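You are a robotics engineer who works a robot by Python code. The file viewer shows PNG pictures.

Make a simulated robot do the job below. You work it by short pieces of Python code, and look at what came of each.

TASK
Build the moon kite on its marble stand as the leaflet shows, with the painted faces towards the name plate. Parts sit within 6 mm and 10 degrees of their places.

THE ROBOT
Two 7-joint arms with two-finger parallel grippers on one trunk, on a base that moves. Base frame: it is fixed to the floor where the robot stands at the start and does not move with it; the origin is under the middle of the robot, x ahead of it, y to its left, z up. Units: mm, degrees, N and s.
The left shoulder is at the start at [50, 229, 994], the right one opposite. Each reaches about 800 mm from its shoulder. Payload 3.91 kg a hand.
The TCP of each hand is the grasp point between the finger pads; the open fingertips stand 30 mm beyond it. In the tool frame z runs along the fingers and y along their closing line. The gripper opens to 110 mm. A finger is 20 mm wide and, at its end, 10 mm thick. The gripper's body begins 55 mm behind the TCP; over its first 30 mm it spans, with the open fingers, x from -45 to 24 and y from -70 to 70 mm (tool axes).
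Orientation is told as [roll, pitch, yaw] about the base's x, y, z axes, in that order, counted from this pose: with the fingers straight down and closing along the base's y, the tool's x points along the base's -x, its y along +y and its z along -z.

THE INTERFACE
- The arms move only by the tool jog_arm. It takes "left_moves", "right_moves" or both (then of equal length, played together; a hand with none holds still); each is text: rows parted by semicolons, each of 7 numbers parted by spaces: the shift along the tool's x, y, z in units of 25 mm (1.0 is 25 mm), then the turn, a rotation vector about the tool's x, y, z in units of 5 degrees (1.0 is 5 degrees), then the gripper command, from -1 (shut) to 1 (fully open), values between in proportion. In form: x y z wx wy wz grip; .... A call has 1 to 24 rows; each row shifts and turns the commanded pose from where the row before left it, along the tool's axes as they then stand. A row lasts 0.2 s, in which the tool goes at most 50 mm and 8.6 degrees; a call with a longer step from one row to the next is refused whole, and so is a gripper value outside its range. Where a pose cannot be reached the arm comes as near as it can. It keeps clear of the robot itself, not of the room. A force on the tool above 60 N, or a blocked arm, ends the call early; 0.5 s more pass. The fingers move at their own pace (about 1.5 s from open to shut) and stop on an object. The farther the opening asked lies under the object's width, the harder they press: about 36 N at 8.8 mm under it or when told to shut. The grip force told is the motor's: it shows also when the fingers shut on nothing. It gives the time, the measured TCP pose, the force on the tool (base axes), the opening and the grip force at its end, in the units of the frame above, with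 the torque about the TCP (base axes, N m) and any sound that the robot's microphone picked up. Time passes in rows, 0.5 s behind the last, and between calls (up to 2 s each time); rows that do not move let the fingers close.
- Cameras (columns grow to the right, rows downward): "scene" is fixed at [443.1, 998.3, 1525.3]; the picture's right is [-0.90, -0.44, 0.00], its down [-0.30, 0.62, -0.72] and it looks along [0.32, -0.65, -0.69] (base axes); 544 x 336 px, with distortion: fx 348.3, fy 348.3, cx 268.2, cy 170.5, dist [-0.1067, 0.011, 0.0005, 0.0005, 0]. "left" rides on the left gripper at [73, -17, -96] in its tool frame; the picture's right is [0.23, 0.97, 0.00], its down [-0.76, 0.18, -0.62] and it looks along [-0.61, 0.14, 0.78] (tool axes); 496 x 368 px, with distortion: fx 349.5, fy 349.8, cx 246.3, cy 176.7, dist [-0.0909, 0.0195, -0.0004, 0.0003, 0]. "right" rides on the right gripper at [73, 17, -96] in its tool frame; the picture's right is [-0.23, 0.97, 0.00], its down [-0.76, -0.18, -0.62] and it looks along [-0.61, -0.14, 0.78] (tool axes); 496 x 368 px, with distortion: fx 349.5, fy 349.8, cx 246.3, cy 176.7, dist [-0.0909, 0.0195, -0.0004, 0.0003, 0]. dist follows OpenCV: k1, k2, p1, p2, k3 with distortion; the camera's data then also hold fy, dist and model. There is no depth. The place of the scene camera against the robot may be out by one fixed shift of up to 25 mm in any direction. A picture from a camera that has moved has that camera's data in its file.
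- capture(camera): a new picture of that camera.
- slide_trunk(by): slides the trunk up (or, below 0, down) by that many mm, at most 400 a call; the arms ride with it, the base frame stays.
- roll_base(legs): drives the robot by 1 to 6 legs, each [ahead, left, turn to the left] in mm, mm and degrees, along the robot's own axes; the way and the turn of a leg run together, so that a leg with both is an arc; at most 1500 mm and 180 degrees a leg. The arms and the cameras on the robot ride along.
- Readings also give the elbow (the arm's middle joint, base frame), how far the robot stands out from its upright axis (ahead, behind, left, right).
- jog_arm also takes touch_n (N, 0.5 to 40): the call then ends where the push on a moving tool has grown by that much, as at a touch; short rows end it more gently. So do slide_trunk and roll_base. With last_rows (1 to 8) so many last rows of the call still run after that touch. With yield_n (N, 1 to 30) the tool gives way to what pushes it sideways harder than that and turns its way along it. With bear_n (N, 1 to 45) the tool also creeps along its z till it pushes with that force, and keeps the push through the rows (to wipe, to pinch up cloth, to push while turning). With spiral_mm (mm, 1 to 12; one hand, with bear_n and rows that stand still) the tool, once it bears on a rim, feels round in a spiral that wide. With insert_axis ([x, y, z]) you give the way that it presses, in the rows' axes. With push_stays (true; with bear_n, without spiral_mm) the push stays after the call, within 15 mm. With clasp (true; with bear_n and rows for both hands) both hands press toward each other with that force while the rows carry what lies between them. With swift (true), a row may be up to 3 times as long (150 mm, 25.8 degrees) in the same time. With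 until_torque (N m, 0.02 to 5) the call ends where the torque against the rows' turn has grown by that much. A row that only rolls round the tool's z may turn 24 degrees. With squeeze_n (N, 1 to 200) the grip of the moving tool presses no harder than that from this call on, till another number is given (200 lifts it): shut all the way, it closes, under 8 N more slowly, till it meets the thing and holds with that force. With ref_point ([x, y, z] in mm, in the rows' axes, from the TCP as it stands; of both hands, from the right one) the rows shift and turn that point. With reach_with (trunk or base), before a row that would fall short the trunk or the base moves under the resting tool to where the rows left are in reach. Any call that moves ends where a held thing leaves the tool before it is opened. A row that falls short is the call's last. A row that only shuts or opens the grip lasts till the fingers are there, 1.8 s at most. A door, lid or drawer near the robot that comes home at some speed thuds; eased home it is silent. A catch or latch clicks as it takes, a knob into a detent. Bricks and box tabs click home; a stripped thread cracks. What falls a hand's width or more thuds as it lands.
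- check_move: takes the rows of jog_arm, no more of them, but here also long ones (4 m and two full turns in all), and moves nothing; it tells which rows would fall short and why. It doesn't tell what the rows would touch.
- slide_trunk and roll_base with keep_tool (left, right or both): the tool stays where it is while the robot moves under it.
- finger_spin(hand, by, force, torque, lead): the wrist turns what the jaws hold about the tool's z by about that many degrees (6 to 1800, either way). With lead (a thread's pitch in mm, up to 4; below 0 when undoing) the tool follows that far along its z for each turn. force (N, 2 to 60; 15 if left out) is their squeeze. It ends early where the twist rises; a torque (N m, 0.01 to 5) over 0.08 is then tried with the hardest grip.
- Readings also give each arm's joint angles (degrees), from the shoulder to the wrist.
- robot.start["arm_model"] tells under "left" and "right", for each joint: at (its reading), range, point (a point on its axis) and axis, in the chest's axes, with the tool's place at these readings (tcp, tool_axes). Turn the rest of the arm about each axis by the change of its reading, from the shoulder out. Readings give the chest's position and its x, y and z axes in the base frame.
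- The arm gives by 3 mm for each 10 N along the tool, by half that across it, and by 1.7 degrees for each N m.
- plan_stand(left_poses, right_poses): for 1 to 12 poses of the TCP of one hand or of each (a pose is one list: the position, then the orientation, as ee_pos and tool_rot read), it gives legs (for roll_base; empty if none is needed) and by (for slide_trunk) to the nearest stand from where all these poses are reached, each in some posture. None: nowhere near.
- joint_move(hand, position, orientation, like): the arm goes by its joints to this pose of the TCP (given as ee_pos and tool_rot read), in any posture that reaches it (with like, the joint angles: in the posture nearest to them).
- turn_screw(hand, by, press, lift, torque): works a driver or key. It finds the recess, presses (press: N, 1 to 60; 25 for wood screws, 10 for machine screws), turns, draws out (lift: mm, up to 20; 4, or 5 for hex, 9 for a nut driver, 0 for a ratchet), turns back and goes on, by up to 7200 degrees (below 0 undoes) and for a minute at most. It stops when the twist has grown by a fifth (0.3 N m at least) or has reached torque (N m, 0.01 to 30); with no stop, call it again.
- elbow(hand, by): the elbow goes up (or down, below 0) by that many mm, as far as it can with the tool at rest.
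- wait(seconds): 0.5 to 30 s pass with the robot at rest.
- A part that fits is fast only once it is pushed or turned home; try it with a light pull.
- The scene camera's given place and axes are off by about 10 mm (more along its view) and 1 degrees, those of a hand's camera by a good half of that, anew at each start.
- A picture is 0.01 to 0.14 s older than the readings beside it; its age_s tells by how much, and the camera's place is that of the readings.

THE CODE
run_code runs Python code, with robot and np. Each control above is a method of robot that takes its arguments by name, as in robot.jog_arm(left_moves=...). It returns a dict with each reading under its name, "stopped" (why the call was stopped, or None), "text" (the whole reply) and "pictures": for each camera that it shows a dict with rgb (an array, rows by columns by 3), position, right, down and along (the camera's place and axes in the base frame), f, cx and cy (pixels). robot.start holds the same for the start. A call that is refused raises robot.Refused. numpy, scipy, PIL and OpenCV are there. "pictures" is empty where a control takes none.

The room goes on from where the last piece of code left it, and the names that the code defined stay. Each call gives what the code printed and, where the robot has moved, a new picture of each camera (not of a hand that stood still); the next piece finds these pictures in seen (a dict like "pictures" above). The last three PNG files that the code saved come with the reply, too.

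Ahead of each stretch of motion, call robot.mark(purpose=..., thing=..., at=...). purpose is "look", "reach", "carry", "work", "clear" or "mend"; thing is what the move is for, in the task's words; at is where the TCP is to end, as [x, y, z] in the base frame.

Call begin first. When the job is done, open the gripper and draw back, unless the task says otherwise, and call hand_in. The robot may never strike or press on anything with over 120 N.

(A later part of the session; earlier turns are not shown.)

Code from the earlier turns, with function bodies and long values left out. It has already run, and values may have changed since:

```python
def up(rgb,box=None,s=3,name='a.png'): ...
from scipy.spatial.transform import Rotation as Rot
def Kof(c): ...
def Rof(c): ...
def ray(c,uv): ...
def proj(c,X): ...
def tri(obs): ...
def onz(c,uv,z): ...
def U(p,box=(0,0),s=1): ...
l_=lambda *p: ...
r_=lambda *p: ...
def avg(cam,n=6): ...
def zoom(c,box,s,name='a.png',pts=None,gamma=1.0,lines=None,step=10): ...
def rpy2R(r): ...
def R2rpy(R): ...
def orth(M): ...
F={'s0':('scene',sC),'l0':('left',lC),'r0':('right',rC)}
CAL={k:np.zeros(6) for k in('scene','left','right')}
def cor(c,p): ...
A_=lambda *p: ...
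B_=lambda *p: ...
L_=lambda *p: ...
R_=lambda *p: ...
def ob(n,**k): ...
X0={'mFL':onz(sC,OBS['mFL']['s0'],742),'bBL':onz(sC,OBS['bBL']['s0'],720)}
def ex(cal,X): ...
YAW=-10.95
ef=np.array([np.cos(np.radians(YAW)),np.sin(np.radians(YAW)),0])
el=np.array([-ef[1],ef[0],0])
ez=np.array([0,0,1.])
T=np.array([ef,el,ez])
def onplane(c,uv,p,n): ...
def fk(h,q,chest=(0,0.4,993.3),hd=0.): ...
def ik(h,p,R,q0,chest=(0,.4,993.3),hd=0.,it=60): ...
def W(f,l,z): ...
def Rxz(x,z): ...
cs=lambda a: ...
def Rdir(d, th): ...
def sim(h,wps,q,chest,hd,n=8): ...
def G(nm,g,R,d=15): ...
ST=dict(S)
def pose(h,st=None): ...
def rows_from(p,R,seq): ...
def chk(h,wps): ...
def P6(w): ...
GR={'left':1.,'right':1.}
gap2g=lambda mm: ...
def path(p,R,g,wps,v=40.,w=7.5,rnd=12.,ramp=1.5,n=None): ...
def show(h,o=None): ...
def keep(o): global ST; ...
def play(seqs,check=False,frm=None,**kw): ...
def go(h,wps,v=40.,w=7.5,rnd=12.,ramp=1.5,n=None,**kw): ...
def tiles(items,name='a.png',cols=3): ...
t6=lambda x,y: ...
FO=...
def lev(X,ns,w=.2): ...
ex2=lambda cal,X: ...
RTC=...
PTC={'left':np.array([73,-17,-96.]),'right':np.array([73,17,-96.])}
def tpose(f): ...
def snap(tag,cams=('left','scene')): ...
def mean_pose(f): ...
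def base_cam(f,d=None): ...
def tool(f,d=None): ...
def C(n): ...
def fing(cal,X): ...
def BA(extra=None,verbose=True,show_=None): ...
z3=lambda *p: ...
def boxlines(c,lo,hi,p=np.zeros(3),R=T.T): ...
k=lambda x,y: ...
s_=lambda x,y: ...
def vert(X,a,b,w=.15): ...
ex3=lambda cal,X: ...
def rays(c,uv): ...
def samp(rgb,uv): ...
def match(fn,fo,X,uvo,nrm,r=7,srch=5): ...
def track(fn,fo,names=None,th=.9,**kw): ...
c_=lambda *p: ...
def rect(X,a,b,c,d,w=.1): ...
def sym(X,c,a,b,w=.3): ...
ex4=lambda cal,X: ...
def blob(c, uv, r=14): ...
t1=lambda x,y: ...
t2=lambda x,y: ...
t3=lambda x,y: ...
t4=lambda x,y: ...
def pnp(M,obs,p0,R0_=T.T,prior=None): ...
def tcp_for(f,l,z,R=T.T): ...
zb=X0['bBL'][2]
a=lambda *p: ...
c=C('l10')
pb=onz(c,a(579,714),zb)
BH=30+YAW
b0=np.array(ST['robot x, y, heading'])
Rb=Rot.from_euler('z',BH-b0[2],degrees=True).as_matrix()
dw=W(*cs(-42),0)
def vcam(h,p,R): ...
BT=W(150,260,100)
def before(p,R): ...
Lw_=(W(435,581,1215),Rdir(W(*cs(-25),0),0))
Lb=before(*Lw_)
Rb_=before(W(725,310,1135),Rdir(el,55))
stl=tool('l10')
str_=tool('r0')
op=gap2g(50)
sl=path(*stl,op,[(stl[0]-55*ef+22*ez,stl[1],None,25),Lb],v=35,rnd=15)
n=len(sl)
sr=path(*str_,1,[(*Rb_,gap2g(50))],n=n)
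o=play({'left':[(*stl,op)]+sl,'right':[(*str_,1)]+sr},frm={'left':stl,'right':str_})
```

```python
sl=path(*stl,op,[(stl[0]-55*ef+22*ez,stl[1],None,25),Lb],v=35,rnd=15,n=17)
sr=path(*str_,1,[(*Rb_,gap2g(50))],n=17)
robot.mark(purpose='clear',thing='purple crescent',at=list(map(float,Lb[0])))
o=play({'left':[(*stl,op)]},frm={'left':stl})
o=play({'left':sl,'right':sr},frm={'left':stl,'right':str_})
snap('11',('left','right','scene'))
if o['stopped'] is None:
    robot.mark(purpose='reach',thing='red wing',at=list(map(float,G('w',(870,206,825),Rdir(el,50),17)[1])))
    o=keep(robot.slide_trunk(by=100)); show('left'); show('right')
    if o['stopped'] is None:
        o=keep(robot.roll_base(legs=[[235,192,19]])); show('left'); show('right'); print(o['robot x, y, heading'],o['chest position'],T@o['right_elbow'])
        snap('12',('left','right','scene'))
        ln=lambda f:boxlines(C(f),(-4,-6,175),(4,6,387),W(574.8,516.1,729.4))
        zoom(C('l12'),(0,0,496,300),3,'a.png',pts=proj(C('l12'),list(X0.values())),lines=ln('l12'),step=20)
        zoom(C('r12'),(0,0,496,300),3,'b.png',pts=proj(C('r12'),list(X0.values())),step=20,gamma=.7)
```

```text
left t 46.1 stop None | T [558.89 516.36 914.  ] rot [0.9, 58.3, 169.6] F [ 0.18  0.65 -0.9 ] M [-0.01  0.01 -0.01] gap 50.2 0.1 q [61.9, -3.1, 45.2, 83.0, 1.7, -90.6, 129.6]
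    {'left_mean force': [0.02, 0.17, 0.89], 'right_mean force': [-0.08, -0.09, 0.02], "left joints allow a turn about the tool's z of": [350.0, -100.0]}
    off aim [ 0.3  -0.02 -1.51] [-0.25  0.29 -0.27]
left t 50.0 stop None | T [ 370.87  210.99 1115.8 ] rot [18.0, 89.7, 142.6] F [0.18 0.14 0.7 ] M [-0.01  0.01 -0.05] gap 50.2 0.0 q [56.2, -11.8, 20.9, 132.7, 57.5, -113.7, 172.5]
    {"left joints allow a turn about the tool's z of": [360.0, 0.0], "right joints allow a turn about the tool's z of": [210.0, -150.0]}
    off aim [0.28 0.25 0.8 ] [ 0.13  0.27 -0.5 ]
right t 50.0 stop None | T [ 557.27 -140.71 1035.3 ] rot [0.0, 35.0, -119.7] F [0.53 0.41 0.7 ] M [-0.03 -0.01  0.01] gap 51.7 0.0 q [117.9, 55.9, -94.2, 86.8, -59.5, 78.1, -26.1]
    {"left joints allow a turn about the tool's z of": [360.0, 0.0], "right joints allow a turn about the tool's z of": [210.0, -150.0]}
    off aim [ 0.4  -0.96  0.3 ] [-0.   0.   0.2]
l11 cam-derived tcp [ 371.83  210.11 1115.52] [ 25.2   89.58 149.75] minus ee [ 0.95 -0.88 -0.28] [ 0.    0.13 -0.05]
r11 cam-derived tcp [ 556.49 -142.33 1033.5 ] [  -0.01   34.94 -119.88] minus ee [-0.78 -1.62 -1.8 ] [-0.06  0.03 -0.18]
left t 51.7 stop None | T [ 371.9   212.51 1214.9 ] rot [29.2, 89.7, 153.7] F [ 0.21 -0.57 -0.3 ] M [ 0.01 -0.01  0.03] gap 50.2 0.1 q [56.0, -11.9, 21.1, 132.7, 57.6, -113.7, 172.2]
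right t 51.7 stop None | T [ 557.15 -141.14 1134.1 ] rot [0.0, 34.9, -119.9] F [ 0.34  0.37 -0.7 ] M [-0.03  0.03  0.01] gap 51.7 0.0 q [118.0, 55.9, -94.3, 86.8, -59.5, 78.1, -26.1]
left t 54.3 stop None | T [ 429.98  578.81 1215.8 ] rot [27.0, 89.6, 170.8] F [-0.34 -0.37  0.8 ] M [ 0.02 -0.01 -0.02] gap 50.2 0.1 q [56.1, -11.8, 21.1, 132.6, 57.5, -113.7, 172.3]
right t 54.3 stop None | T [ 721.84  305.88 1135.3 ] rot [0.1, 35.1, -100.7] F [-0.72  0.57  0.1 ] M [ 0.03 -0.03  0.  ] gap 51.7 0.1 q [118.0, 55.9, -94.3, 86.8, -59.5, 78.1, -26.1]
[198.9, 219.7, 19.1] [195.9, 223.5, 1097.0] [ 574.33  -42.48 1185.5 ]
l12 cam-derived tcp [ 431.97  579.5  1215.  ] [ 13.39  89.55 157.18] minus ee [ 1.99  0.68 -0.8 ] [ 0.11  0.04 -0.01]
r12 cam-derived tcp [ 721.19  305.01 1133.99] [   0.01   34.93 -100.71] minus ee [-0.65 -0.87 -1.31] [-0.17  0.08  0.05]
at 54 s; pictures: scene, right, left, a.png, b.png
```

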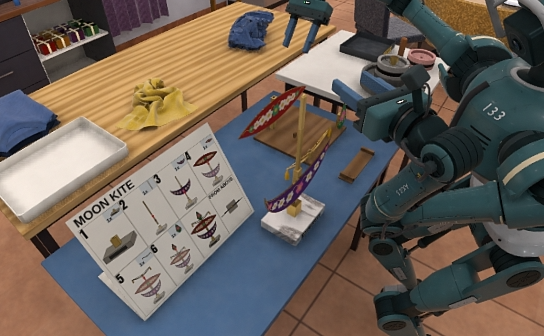

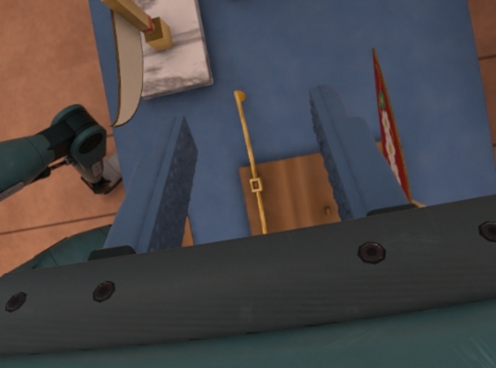

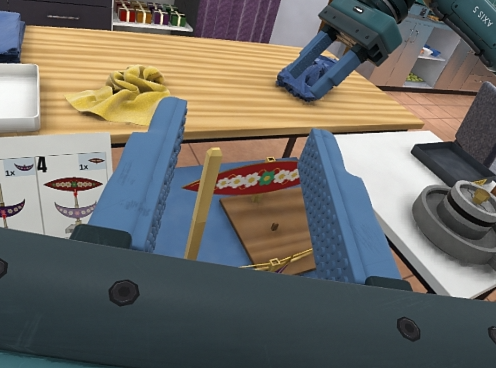

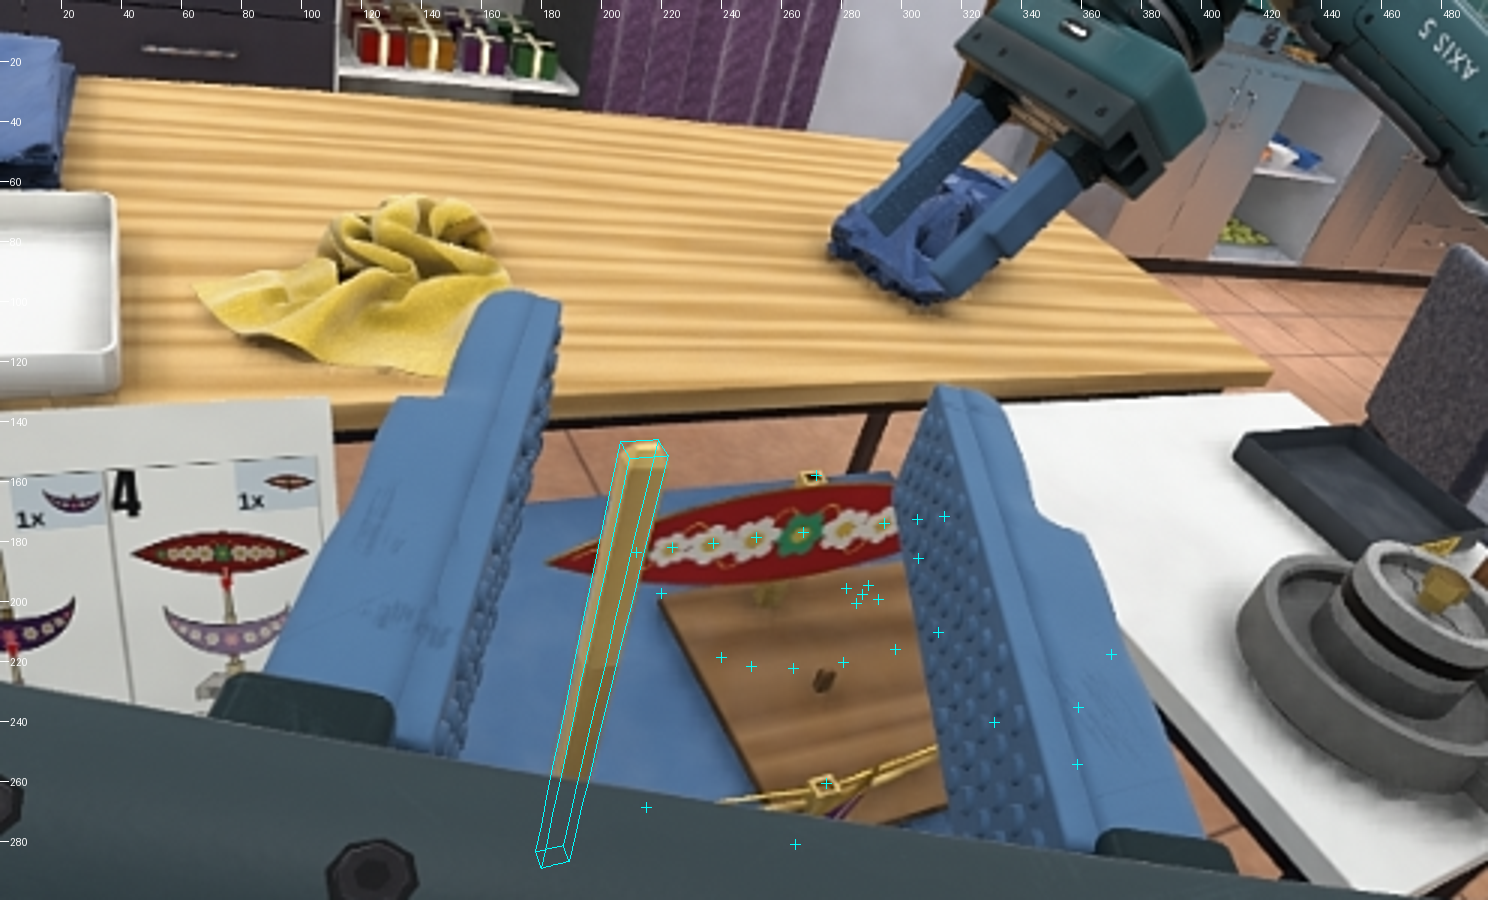

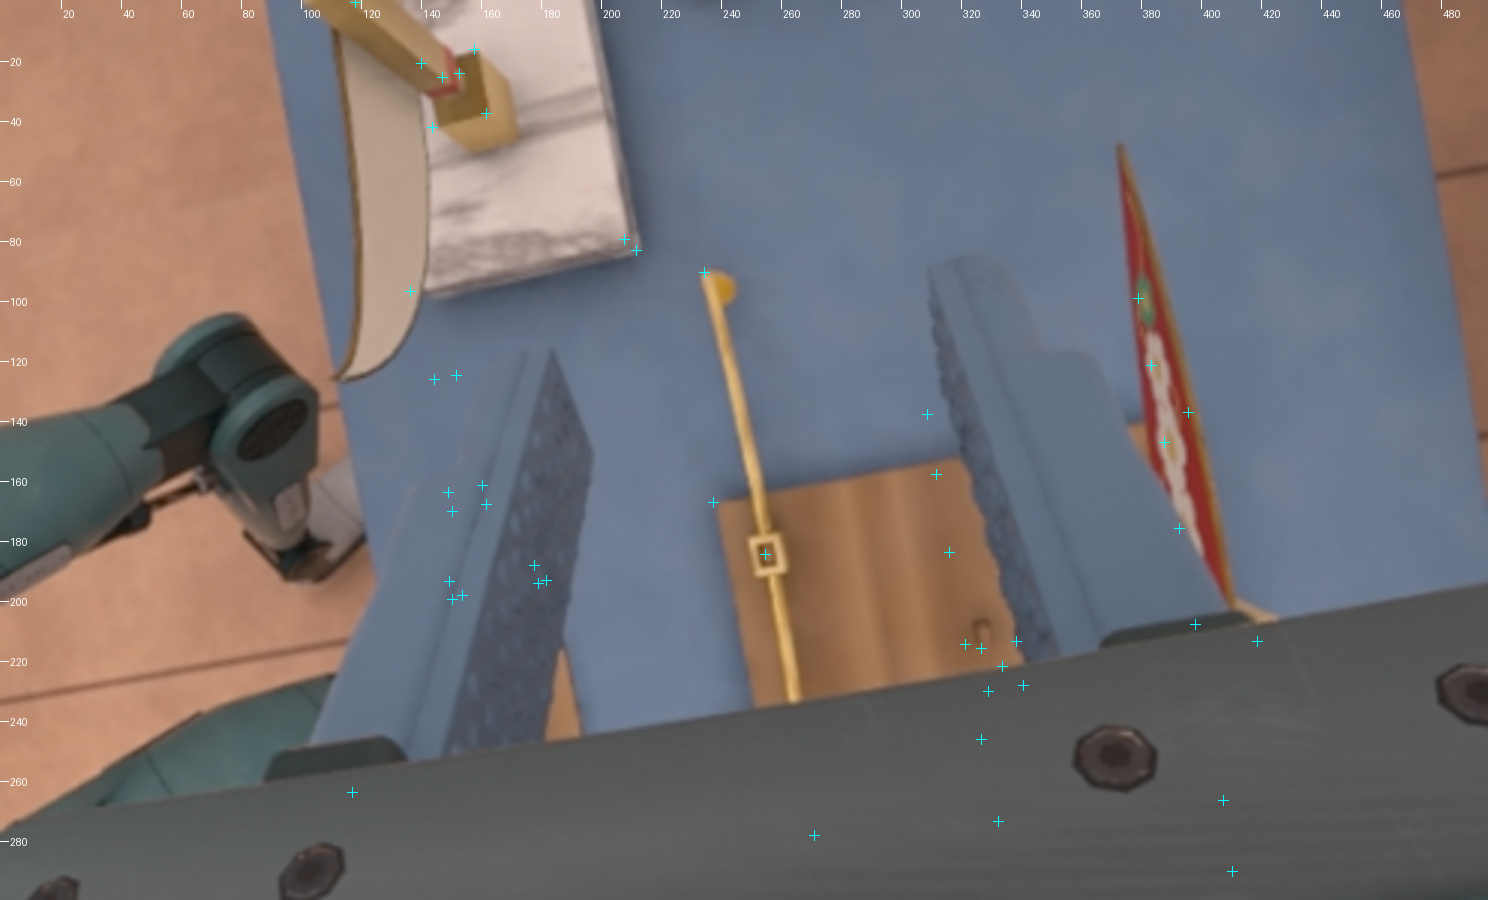

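```python
ob('bFL',r12=z3(716,502)); ob('bowS',r12=z3(768,555)); ob('kBR',r12=z3(489,114)); ob('mBRb',r12=z3(640,252))
c=C('l12')
for n in('gC','gL1','gL2','gL3'): ob(n,l12=blob(c,proj(c,X0[n])[0]+[-1,.7],6))
ob('bBL',l12=z3(659,598)); ob('bowS',l12=z3(824,785)); ob('wS',l12=z3(812,477))
BA(ex4,True,['wS','gC','bowS'])
Rw_=Rdir(el,50); gw=W(874.4,206.2,825)-17*Rw_[:,2]
st=tool('r12')
seq=path(*st,GR['right'],[(gw-70*Rw_[:,2]+20*ez,Rw_),(gw-55*Rw_[:,2],Rw_,None,25)],rnd=15)
play({'right':seq+[(gw,Rw_,0)]},check=True,frm={'right':st})
robot.mark(purpose='reach',thing='red wing',at=list(map(float,gw)))
o=play({'right':seq},frm={'right':st}); print(T@o['right_elbow'])
snap('13',('left','right','scene'))
zoom(C('r13'),(100,0,400,260),5,'a.png',pts=proj(C('r13'),list(X0.values())),step=20,gamma=.7)
zoom(C('l13'),(170,100,330,280),7,'b.png')
```

```text
cost 82.02237588227422 dof 263
scene [-8.25  5.72  4.1  -0.5   0.15  0.27] [2.88 3.28 2.91 0.17 0.15 0.13]
left [-0.12 -1.62 -0.8   0.03  0.29 -0.54] [0.16 0.41 0.52 0.06 0.05 0.06]
right [-2.56  4.27 -5.4  -0.08  0.35  0.39] [0.32 0.5  0.58 0.1  0.1  0.09]
l0 [ 0.21  0.34 -0.52] [ 0.04 -0.02  0.01] | cam-mean [0.21 0.03 0.12]
r0 [-0.18  0.05  0.61] [ 0.04 -0.01  0.05] | cam-mean [-0.08  0.37 -0.32]
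l1 [ 0.15 -0.1  -0.48] [-0.07  0.08 -0.02] | cam-mean [-0.63 -0.24 -0.49]
l2 [ 0.39 -0.34  0.35] [ 0.02 -0.02 -0.11] | cam-mean [0.3  1.13 0.68]
l3 [0.61 0.14 0.51] [-0.03 -0.03  0.13] | cam-mean [-0.51  0.6  -0.79]
l4 [-0.06 -0.31  0.13] [-0.03  0.01  0.01] | cam-mean [-0.07  0.84  0.57]
l5 [-0.29  0.54  0.1 ] [0.01 0.04 0.07] | cam-mean [-0.08 -0.14 -0.12]
l6 [-0.43  0.08 -0.61] [ 0.01  0.03 -0.04] | cam-mean [0.64 0.28 0.72]
l7 [-0.3   0.05 -0.4 ] [ 0.06  0.03 -0.01] | cam-mean [-0.35 -0.16  0.11]
l8 [-0.11  0.03 -0.34] [-0.    0.04 -0.03] | cam-mean [-0.1  -0.03  0.37]
l9 [ 0.05 -0.46  0.14] [-0.05 -0.02 -0.03] | cam-mean [-0.11  0.79 -0.29]
l10 [0.35 0.38 0.01] [0.   0.   0.11] | cam-mean [-0.05  0.32  0.51]
l12 [-0.12 -0.45  0.32] [-0.09 -0.06 -0.08] | cam-mean [ 0.99  0.34 -0.4 ]
r12 [-0.23  0.04  0.16] [0.02 0.04 0.02] | cam-mean [-0.32 -0.44 -0.65]
bowS [675.94 265.85 736.04] [0.42 0.43 0.65] {'s0': 0.5, 'l0': 0.1, 'l3': 0.2, 'l4': 0.0, 'l5': 0.1, 'l10': 0.0, 'r12': 0.0, 'l12': 0.1}
gC [862.1  206.95 797.02] [0.75 0.69 0.83] {'l3': 0.4, 's0': 0.2, 'l8': 0.0, 'l9': 0.1, 'l12': 0.1}
wS [870.5  207.38 847.93] [1.46 1.83 2.09] {'l8': 0.3, 's0': 0.2, 'l9': 0.1, 'l12': 0.4}
12 rows every row is in reach
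right t 57.0 stop None | T [875.16 157.81 880.6 ] rot [0.3, 40.1, -101.0] F [-0.67 -0.74  0.4 ] M [0.01 0.02 0.02] gap 51.7 0.1 q [83.9, 58.3, -95.3, 48.4, -45.3, 69.3, -81.0]
    {"right joints allow a turn about the tool's z of": [260.0, -90.0]}
    off aim [ 0.76 -2.11  0.44] [ 0.1  -0.23 -0.24]
[ 588.04  -48.59 1079.7 ]
l13 cam-derived tcp [ 432.04  579.74 1215.09] [ 11.96  89.55 155.76] minus ee [ 2.02  0.62 -0.81] [ 0.1  -0.06 -0.  ]
r13 cam-derived tcp [875.27 158.28 879.17] [   0.26   39.88 -100.98] minus ee [ 0.11  0.47 -1.43] [-0.22  0.03  0.05]
at 57 s; pictures: scene, right, a.png, b.png
```

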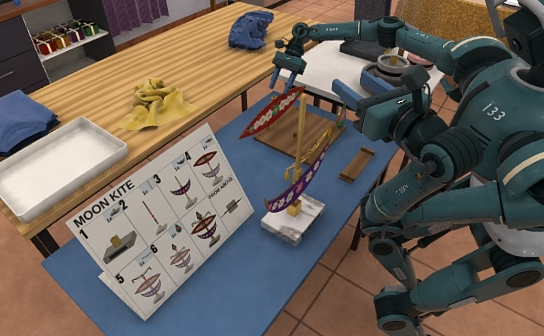

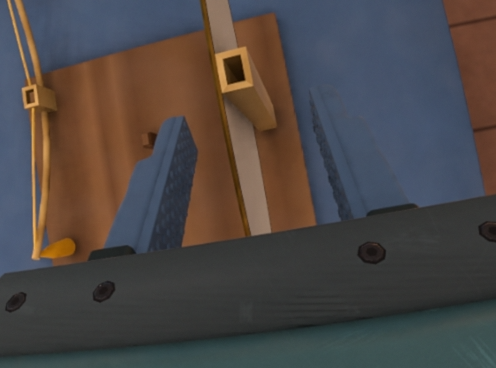

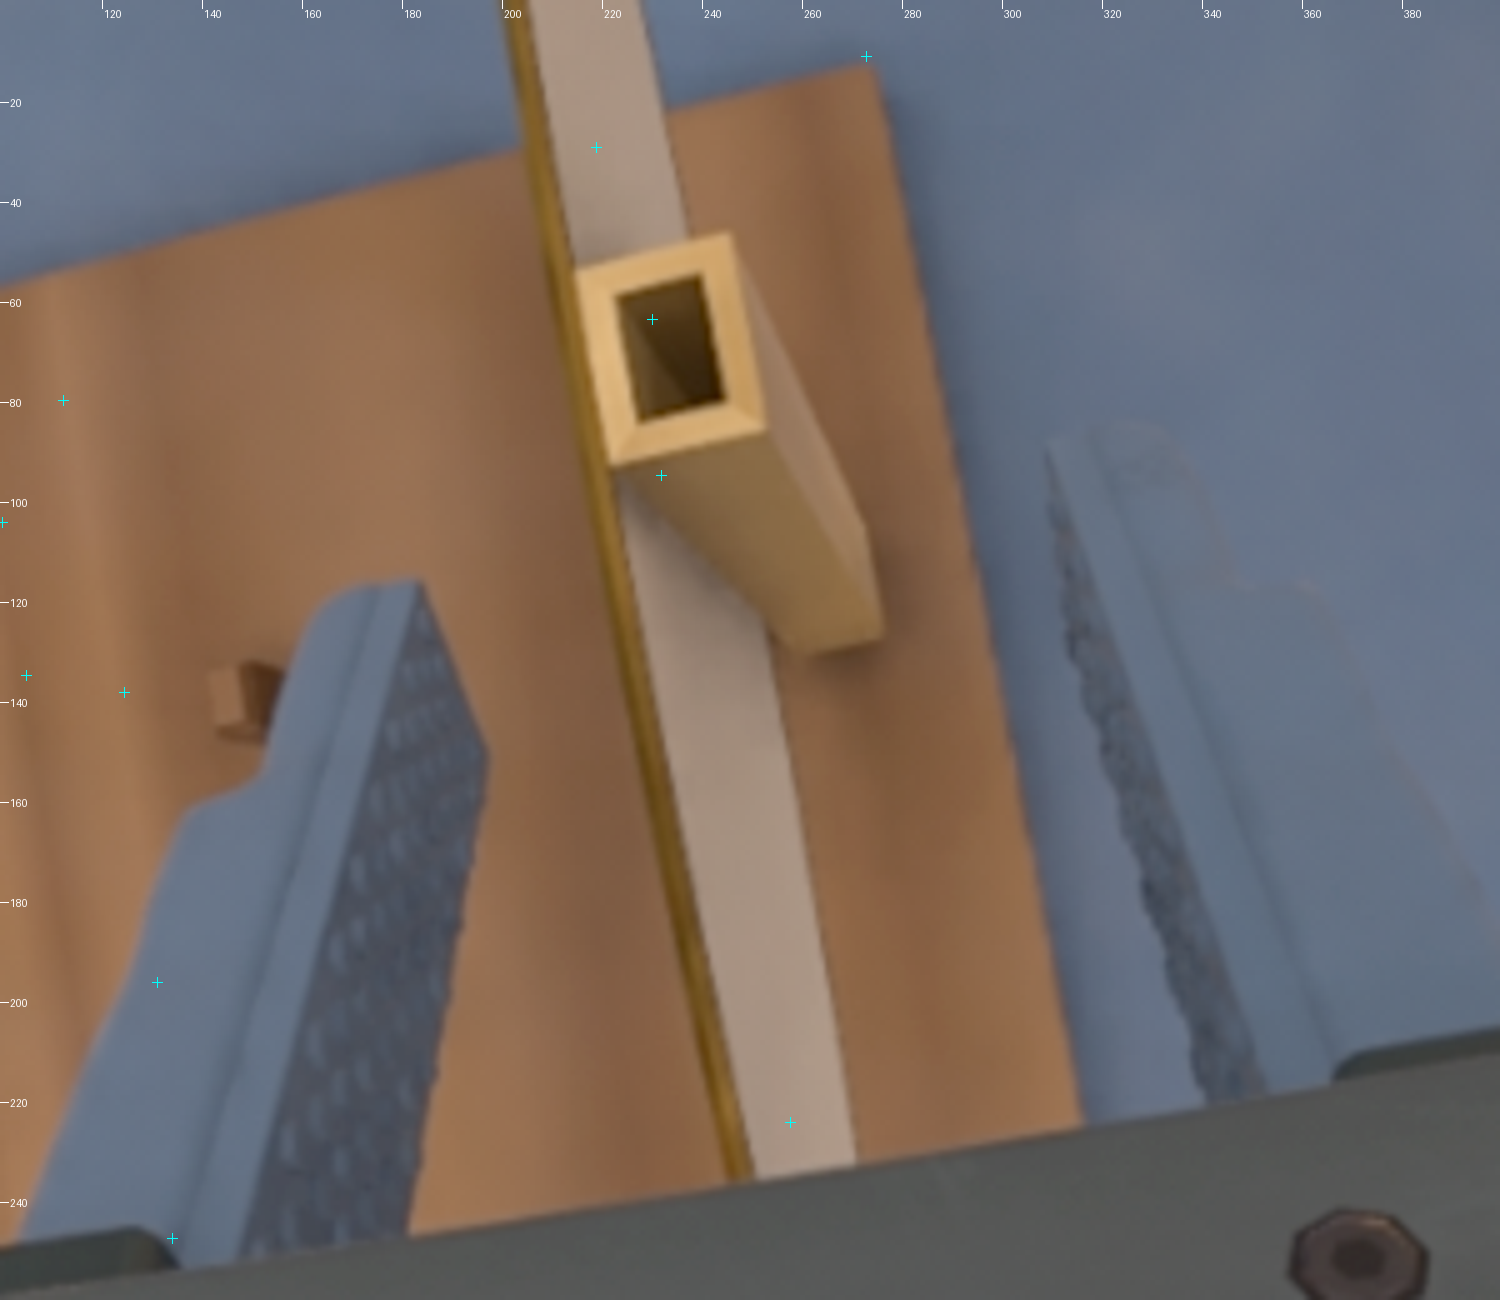

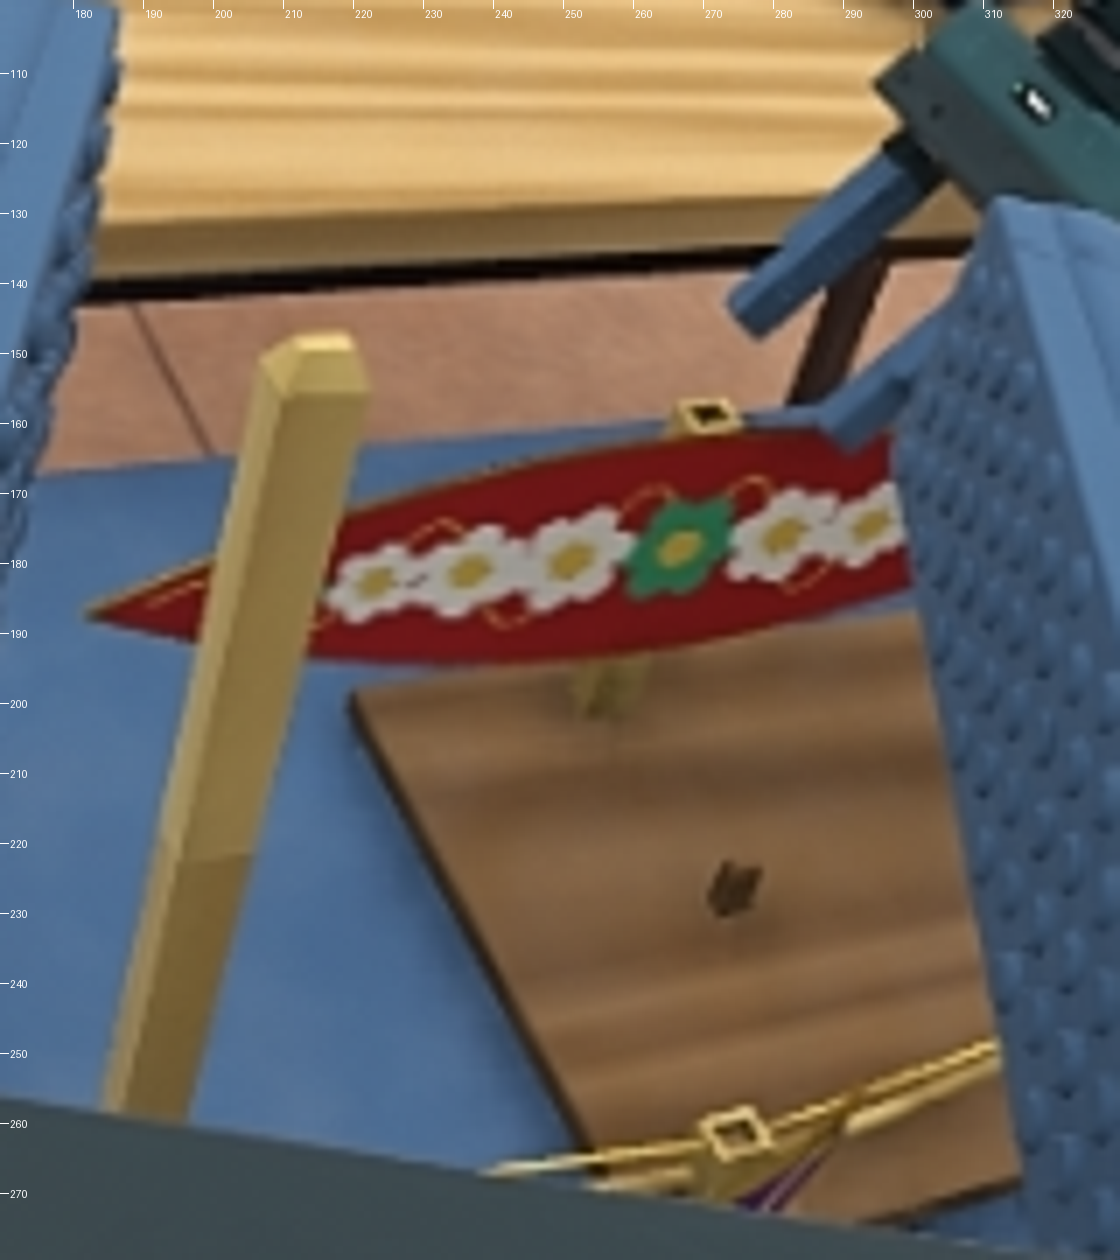

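```python
a=lambda *p:U(p,(100,0),5)
ob('bBL',r13=a(873,61)); ob('wS',r13=a(670,348),l12=U((708,415),(170,100),7))
track('r13','l10',['bowS'],r=10,th=.7)
for n,p,d in(('vFL',(573,268),(-7.6,9.6)),('vBL',(730,231),(7.6,9.6)),('vBR',(768,428),(7.6,-9.6)),('vFR',(611,467),(-7.6,-9.6))):
    ob(n,r13=a(*p)); X0[n]=X0['wS']+W(*d,0)
nr=np.linalg.norm
def sleeve(X,c,fl,bl,br,fr): return list((X[fl]+X[br]-2*X[c])/.1)+list((X[fr]+X[bl]-2*X[c])/.1)+[(nr(X[fl]-X[bl])-15.2)/.1,(nr(X[fl]-X[fr])-19.2)/.1,(X[fl]-X[bl])[2]/.7,(X[fl]-X[fr])[2]/.3]
FO+=[('r13',51.7,1,-1,a(421,577)),('r13',51.7,-1,-1,a(491,755))]
ex5=lambda cal,X: ex4(cal,X)+sleeve(X,'wS','vFL','vBL','vBR','vFR')
BA(ex5,True,['wS','gC','gL4','gR4','bowS','bBL','vFL','vBR'])
c=C('r13'); zb=X0['bBL'][2]
print('foot',[T@onz(c,a(*p),zb) for p in[(886,637),(866,525),(800,657)]])
print('peg top',[T@onz(c,a(*p),zb+22) for p in[(208,672),(238,665),(247,725),(215,732)]])
print('tool',T@tool('r13')[0])
zoom(c,(0,70,100,280),6,'a.png',gamma=.7,pts=proj(c,[X0['bowS'],X0['bowR']]))
```

```text
bowS [29.66 95.54] 0.834 [-0.97  0.05] 
cost 86.69353377121958 dof 279
scene [-8.54  5.87  3.75 -0.48  0.16  0.33] [2.85 3.28 2.87 0.16 0.14 0.12]
left [-0.15 -1.65 -0.77  0.05  0.3  -0.5 ] [0.16 0.4  0.5  0.06 0.05 0.06]
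right [-2.62  4.01 -5.26 -0.12  0.36  0.39] [0.28 0.47 0.55 0.1  0.09 0.08]
l0 [ 0.34  0.34 -0.39] [ 0.02 -0.05  0.02] | cam-mean [0.21 0.03 0.12]
r0 [-0.29 -0.03  0.57] [ 0.04 -0.    0.03] | cam-mean [-0.08  0.37 -0.32]
l1 [ 0.3  -0.2  -0.43] [-0.06  0.08 -0.03] | cam-mean [-0.63 -0.24 -0.49]
l2 [ 0.5  -0.41  0.36] [ 0.03 -0.02 -0.12] | cam-mean [0.3  1.13 0.68]
l3 [0.57 0.14 0.52] [-0.03 -0.04  0.12] | cam-mean [-0.51  0.6  -0.79]
l4 [-0.08 -0.3   0.16] [-0.03 -0.    0.  ] | cam-mean [-0.07  0.84  0.57]
l5 [-0.29  0.54  0.13] [0.01 0.03 0.07] | cam-mean [-0.08 -0.14 -0.12]
l6 [-0.55 -0.05 -0.52] [ 0.    0.02 -0.04] | cam-mean [0.64 0.28 0.72]
l7 [-0.34 -0.13 -0.33] [ 0.05  0.03 -0.01] | cam-mean [-0.35 -0.16  0.11]
l8 [-0.2  -0.06 -0.28] [-0.    0.05 -0.05] | cam-mean [-0.1  -0.03  0.37]
l9 [-0.01 -0.54  0.14] [-0.06 -0.01 -0.05] | cam-mean [-0.11  0.79 -0.29]
l10 [0.34 0.39 0.04] [ 0.   -0.01  0.11] | cam-mean [-0.05  0.32  0.51]
l12 [-0.14 -0.46  0.26] [-0.08 -0.05 -0.09] | cam-mean [ 0.99  0.34 -0.4 ]
r12 [-0.21  0.13  0.14] [ 0.02  0.03 -0.  ] | cam-mean [-0.32 -0.44 -0.65]
r13 [ 0.08  0.66 -0.34] [-0.01 -0.01  0.04] | cam-mean [ 0.06  0.23 -0.72]
bowS [675.83 266.04 736.41] [0.38 0.37 0.55] {'s0': 0.5, 'l0': 0.3, 'l3': 0.2, 'l4': 0.0, 'l5': 0.0, 'l10': 0.0, 'r12': 0.2, 'l12': 0.1, 'r13': 0.1}
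bBL [900.29 295.69 709.96] [0.5  0.41 0.51] {'s0': 0.6, 'l3': 0.4, 'l4': 0.1, 'l5': 0.1, 'l10': 0.1, 'l12': 1.0, 'r13': 0.2}
gC [862.06 206.77 797.22] [0.68 0.66 0.77] {'l3': 0.4, 's0': 0.2, 'l8': 0.1, 'l9': 0.1, 'l12': 0.1}
gL4 [861.56 349.55 797.52] [1.2  1.03 1.2 ] {'l3': 0.1, 's0': 0.3}
gR4 [862.5   64.01 796.83] [0.99 1.22 1.08] {'l6': 0.1, 's0': 0.2, 'l8': 0.1}
wS [871.56 205.51 846.32] [0.42 0.44 0.6 ] {'l8': 0.1, 's0': 0.3, 'l9': 0.2, 'l12': 0.2, 'r13': 0.0}
vFL [863.94 215.03 846.51] [0.42 0.46 0.67] {'r13': 0.3}
vBR [879.16 196.01 846.14] [0.43 0.47 0.73] {'r13': 0.1}
foot [array([883.48, 196.41, 709.96]), array([883.77, 215.9 , 709.96]), array([868.52, 196.03, 709.96])]
peg top [array([772.67, 210.59, 731.96]), array([778.1 , 210.62, 731.96]), array([777.9 , 200.46, 731.96]), array([772.13, 200.47, 731.96])]
tool [875.29 158.71 879.54]
at 57 s; pictures: a.png
```

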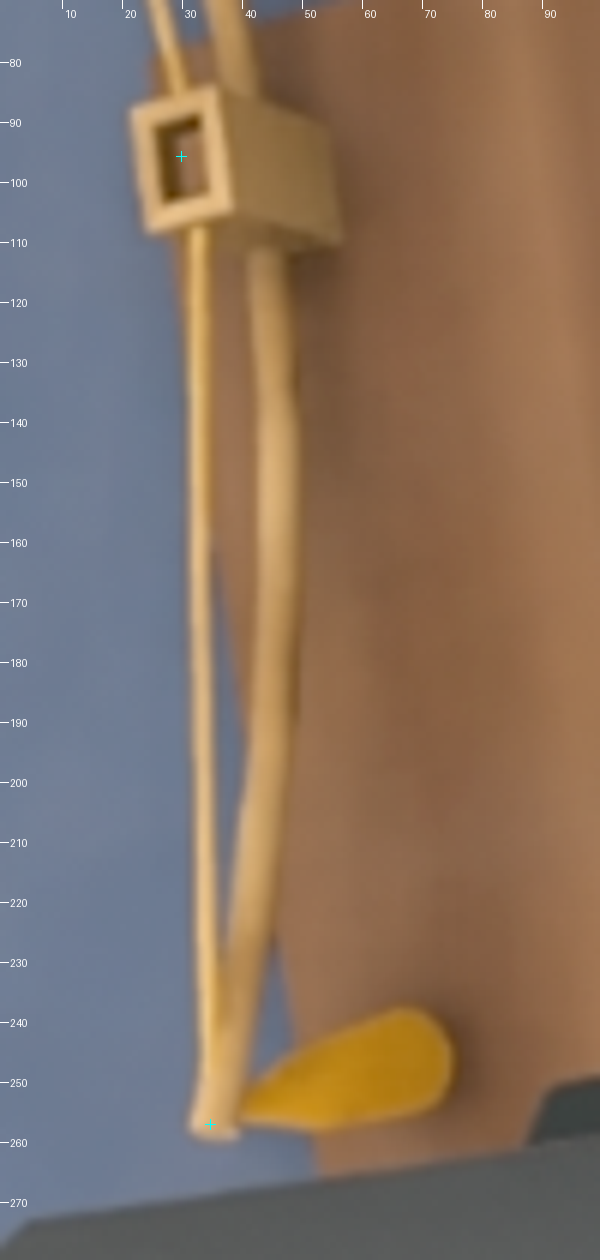

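```python
gw=W(874.2,206.0,824)-17*Rw_[:,2]
st=tool('r13')
seq=path(*st,GR['right'],[(gw,Rw_,gap2g(40))],v=18)
seq+=[(gw,Rw_,gap2g(40)),(gw,Rw_,-1),(gw,Rw_,-1)]
o=play({'right':seq},frm={'right':st})
snap('14',('left','right','scene'))
zoom(C('r14'),(100,0,400,260),5,'a.png',pts=proj(C('r14'),list(X0.values())),step=20,gamma=.7)
zoom(C('l14'),(170,100,330,280),7,'b.png')
```

```text
right t 59.3 stop None | T [872.99 197.42 837.6 ] rot [-0.1, 39.5, -100.8] F [-0.12  0.08  0.6 ] M [-0.02 -0.07 -0.02] gap 17.4 36.3 q [79.0, 52.7, -94.7, 45.8, -44.6, 64.7, -81.8]
    {'left_mean force': [-0.01, -0.21, 0.12], 'right_mean force': [0.18, -0.3, -0.1], "right joints allow a turn about the tool's z of": [270.0, -90.0]}
    off aim [-1.21  2.35  0.58] [-0.5   0.08  0.21]
l14 cam-derived tcp [ 432.13  579.73 1215.09] [ 13.4   89.55 157.19] minus ee [ 1.99  0.69 -0.81] [ 0.1   0.14 -0.11]
r14 cam-derived tcp [874.46 197.88 836.54] [  -0.21   39.51 -100.76] minus ee [ 1.47  0.46 -1.06] [0.01 0.09 0.11]
at 59 s; pictures: scene, right, a.png, b.png
```

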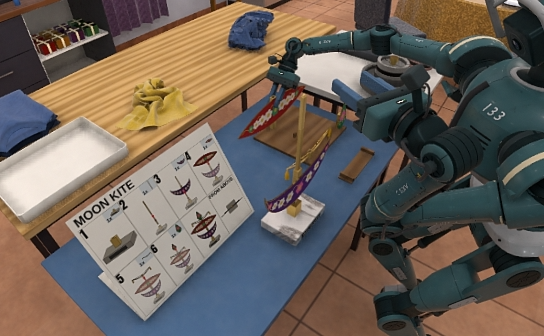

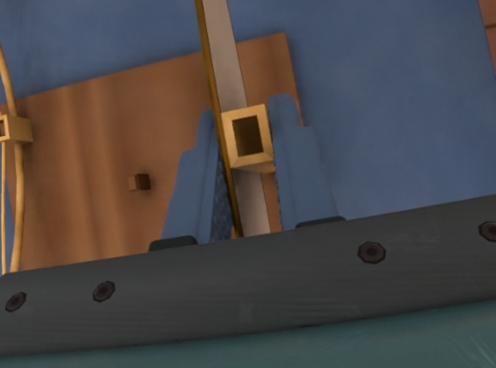

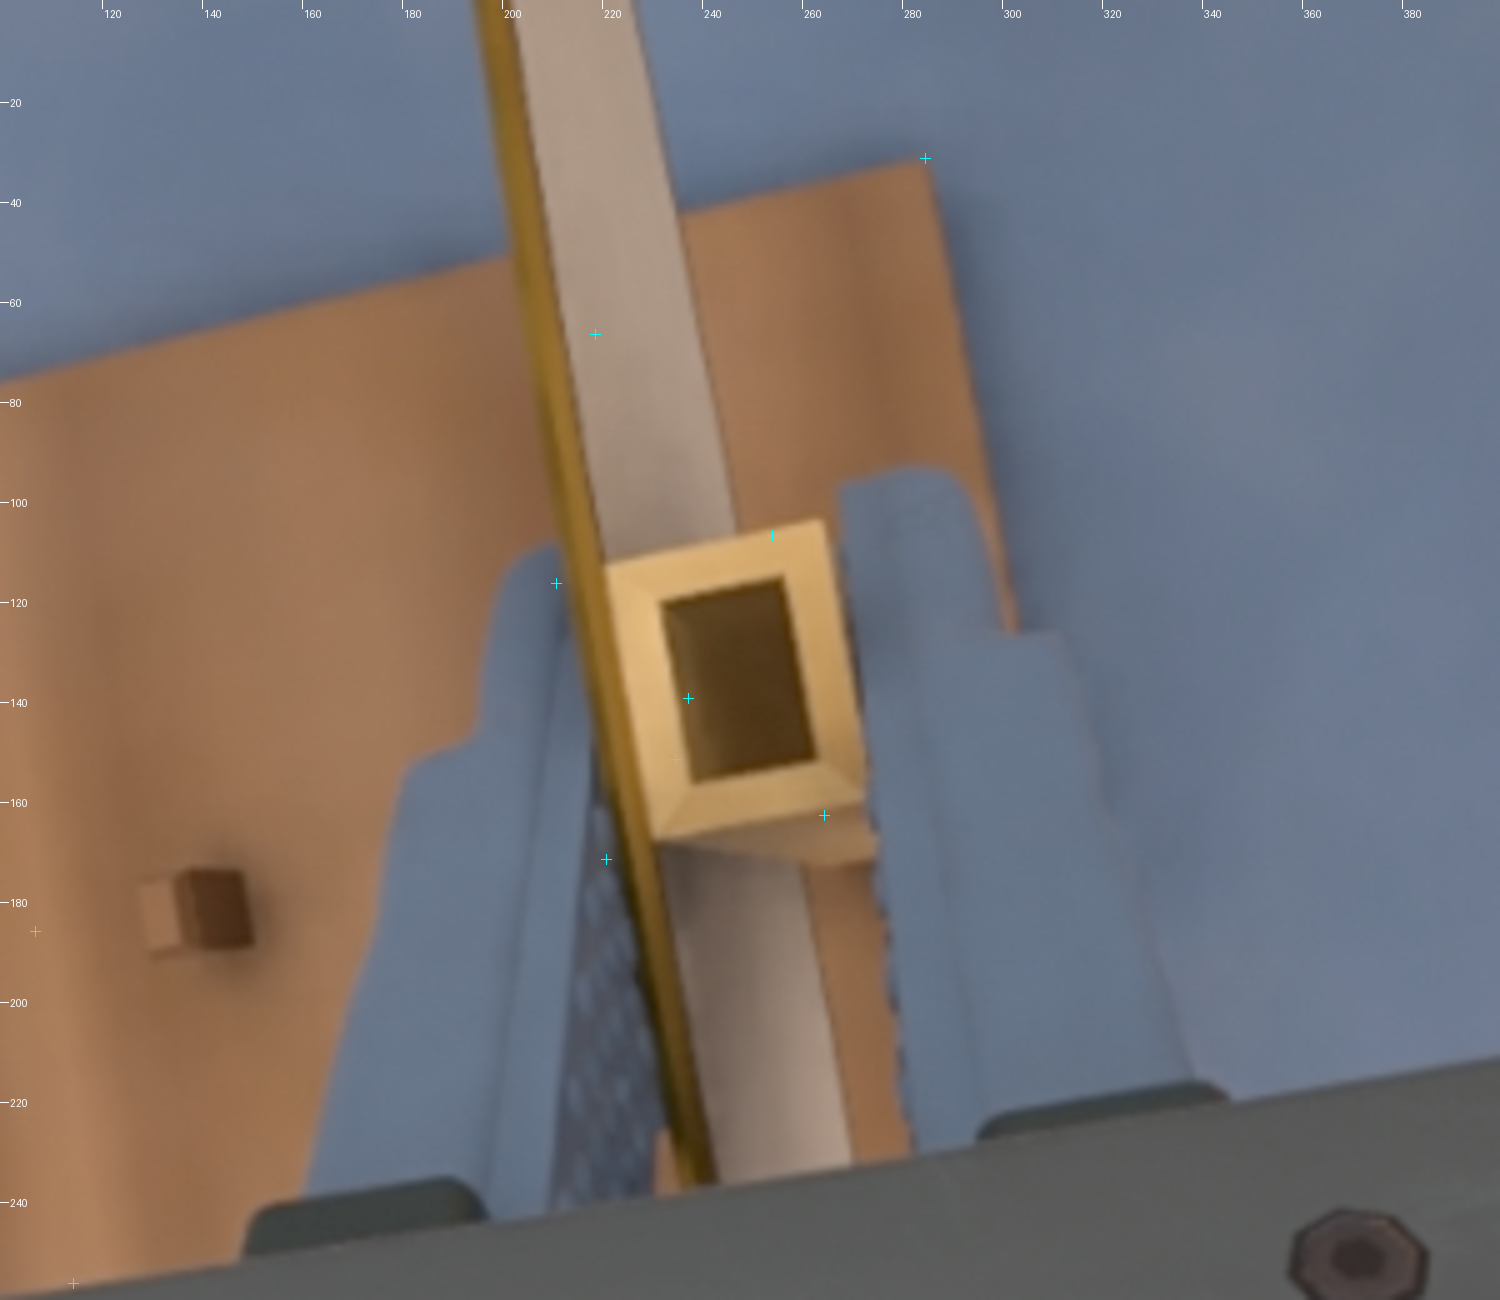

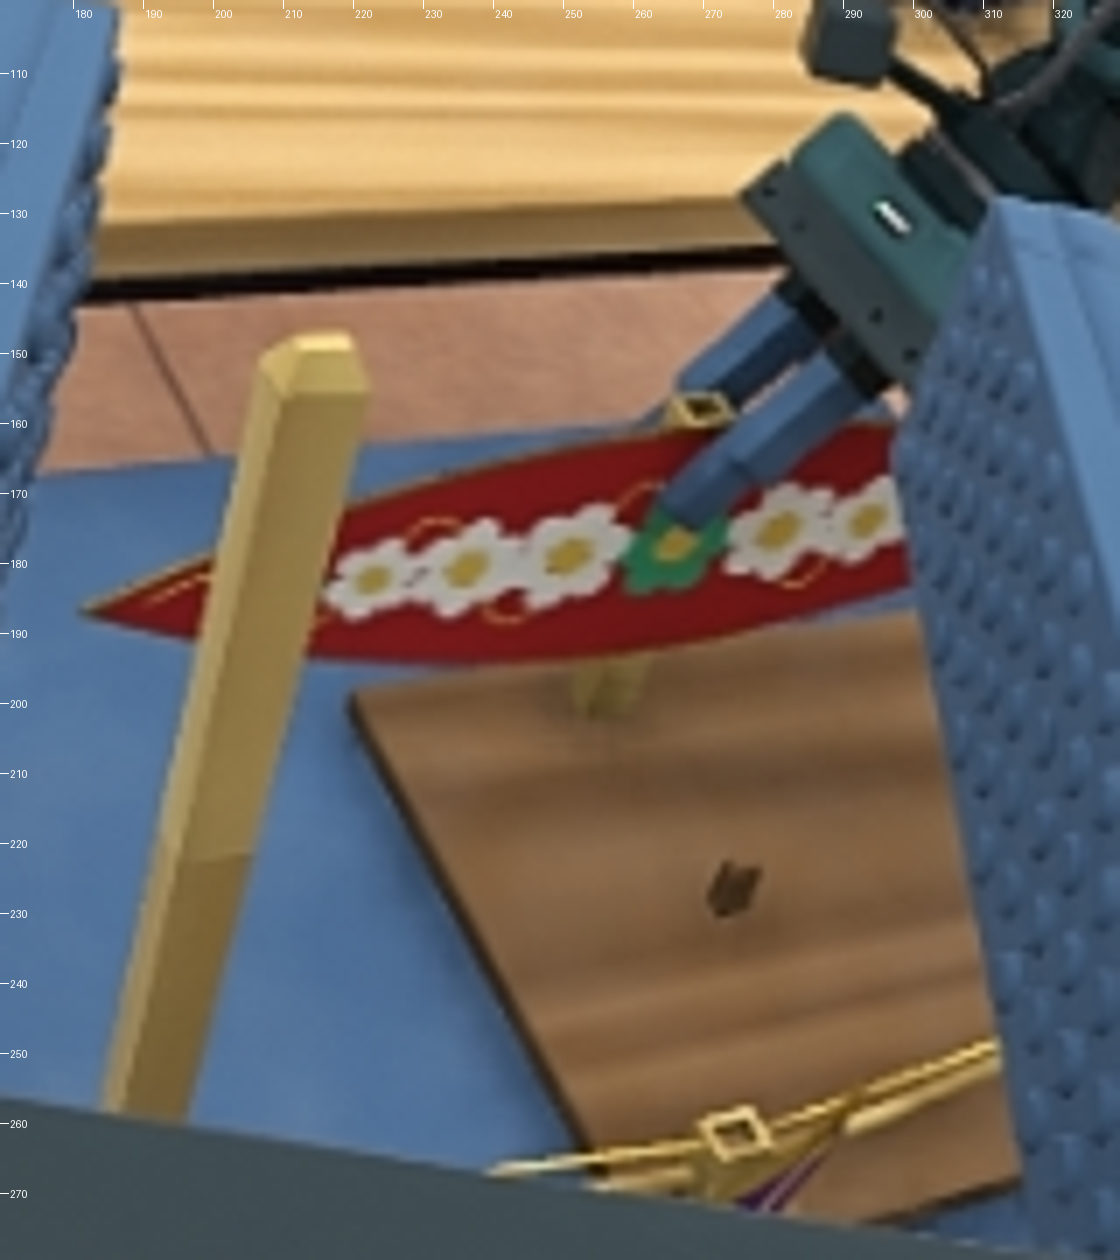

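```python
ob('bBL',r14=U((926,157),(100,0),5))
st=tool('r14')
inP=st[1].T@(W(875.5,206.5,710.2)-st[0])
Rt=Rw_
tc=lambda f,l,z:W(f,l,z)-Rt@inP
seq=path(*st,-1,[(st[0]+30*ez,st[1],None,8),(st[0]+70*ez,st[1],None,25),(tc(700,380,1135),Rt),(tc(590,503,1158),Rt),(tc(574.7,516,1155),Rt,None,20),(tc(574.7,516,1139),Rt,None,12)],v=45,rnd=14)
for p,R,_ in seq: print(T@(p+R@inP))
t=robot.check_move(right_moves='; '.join(rows_from(*st,seq)))['text']; print(len(seq),t)
if t=='every row is in reach':
    robot.mark(purpose='carry',thing='red wing',at=list(map(float,tc(574.7,516,903.5))))
    o=play({'right':seq},frm={'right':st})
    snap('15',('left','right','scene'))
    zoom(C('r15'),(100,0,400,260),5,'a.png',pts=proj(C('r15'),list(X0.values())),step=20,gamma=.7)
    zoom(C('l15'),(120,0,340,200),6,'b.png',gamma=.8)
    zoom(C('s15'),(235,0,365,130),9,'c.png',gamma=.8)
```

```text
[875.5  206.5  712.78]
[875.5  206.5  720.54]
[875.5  206.5  728.29]
[875.5  206.5  736.15]
[875.5  206.5  751.61]
[874.51 207.48 776.31]
[861.09 220.75 809.32]
[843.37 238.26 845.15]
[825.65 255.78 880.98]
[807.93 273.3  916.81]
[790.2  290.82 952.64]
[772.48 308.35 988.47]
[ 754.76  325.87 1024.3 ]
[ 737.03  343.39 1060.13]
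[ 719.31  360.91 1095.96]
[ 700.61  379.73 1129.15]
[ 673.78  409.32 1140.47]
[ 644.99  441.51 1146.5 ]
[ 616.2   473.7  1152.52]
[ 589.94  502.37 1156.96]
[ 576.28  514.66 1153.56]
[ 574.7   516.   1142.88]
[ 574.7  516.  1139. ]
23 every row is in reach
right t 64.2 stop None | T [ 574.41  502.46 1268.6 ] rot [-0.2, 40.5, -101.1] F [ 0.86 -0.24  0.4 ] M [0.   0.   0.01] gap 17.3 35.9 q [131.3, 22.9, -92.2, 74.8, -54.0, 71.7, -1.6]
    {"right joints allow a turn about the tool's z of": [200.0, -170.0]}
    off aim [ 1.8  -3.61  2.81] [ 0.5   0.15 -0.02]
l15 cam-derived tcp [ 432.13  579.75 1215.09] [ 12.66  89.55 156.45] minus ee [ 2.01  0.6  -0.81] [ 0.11 -0.06 -0.11]
r15 cam-derived tcp [ 574.11  502.22 1267.46] [  -0.21   40.63 -101.22] minus ee [-0.31 -0.24 -1.14] [ 0.13  0.01 -0.11]
at 64 s; pictures: scene, right, a.png, b.png, c.png
```

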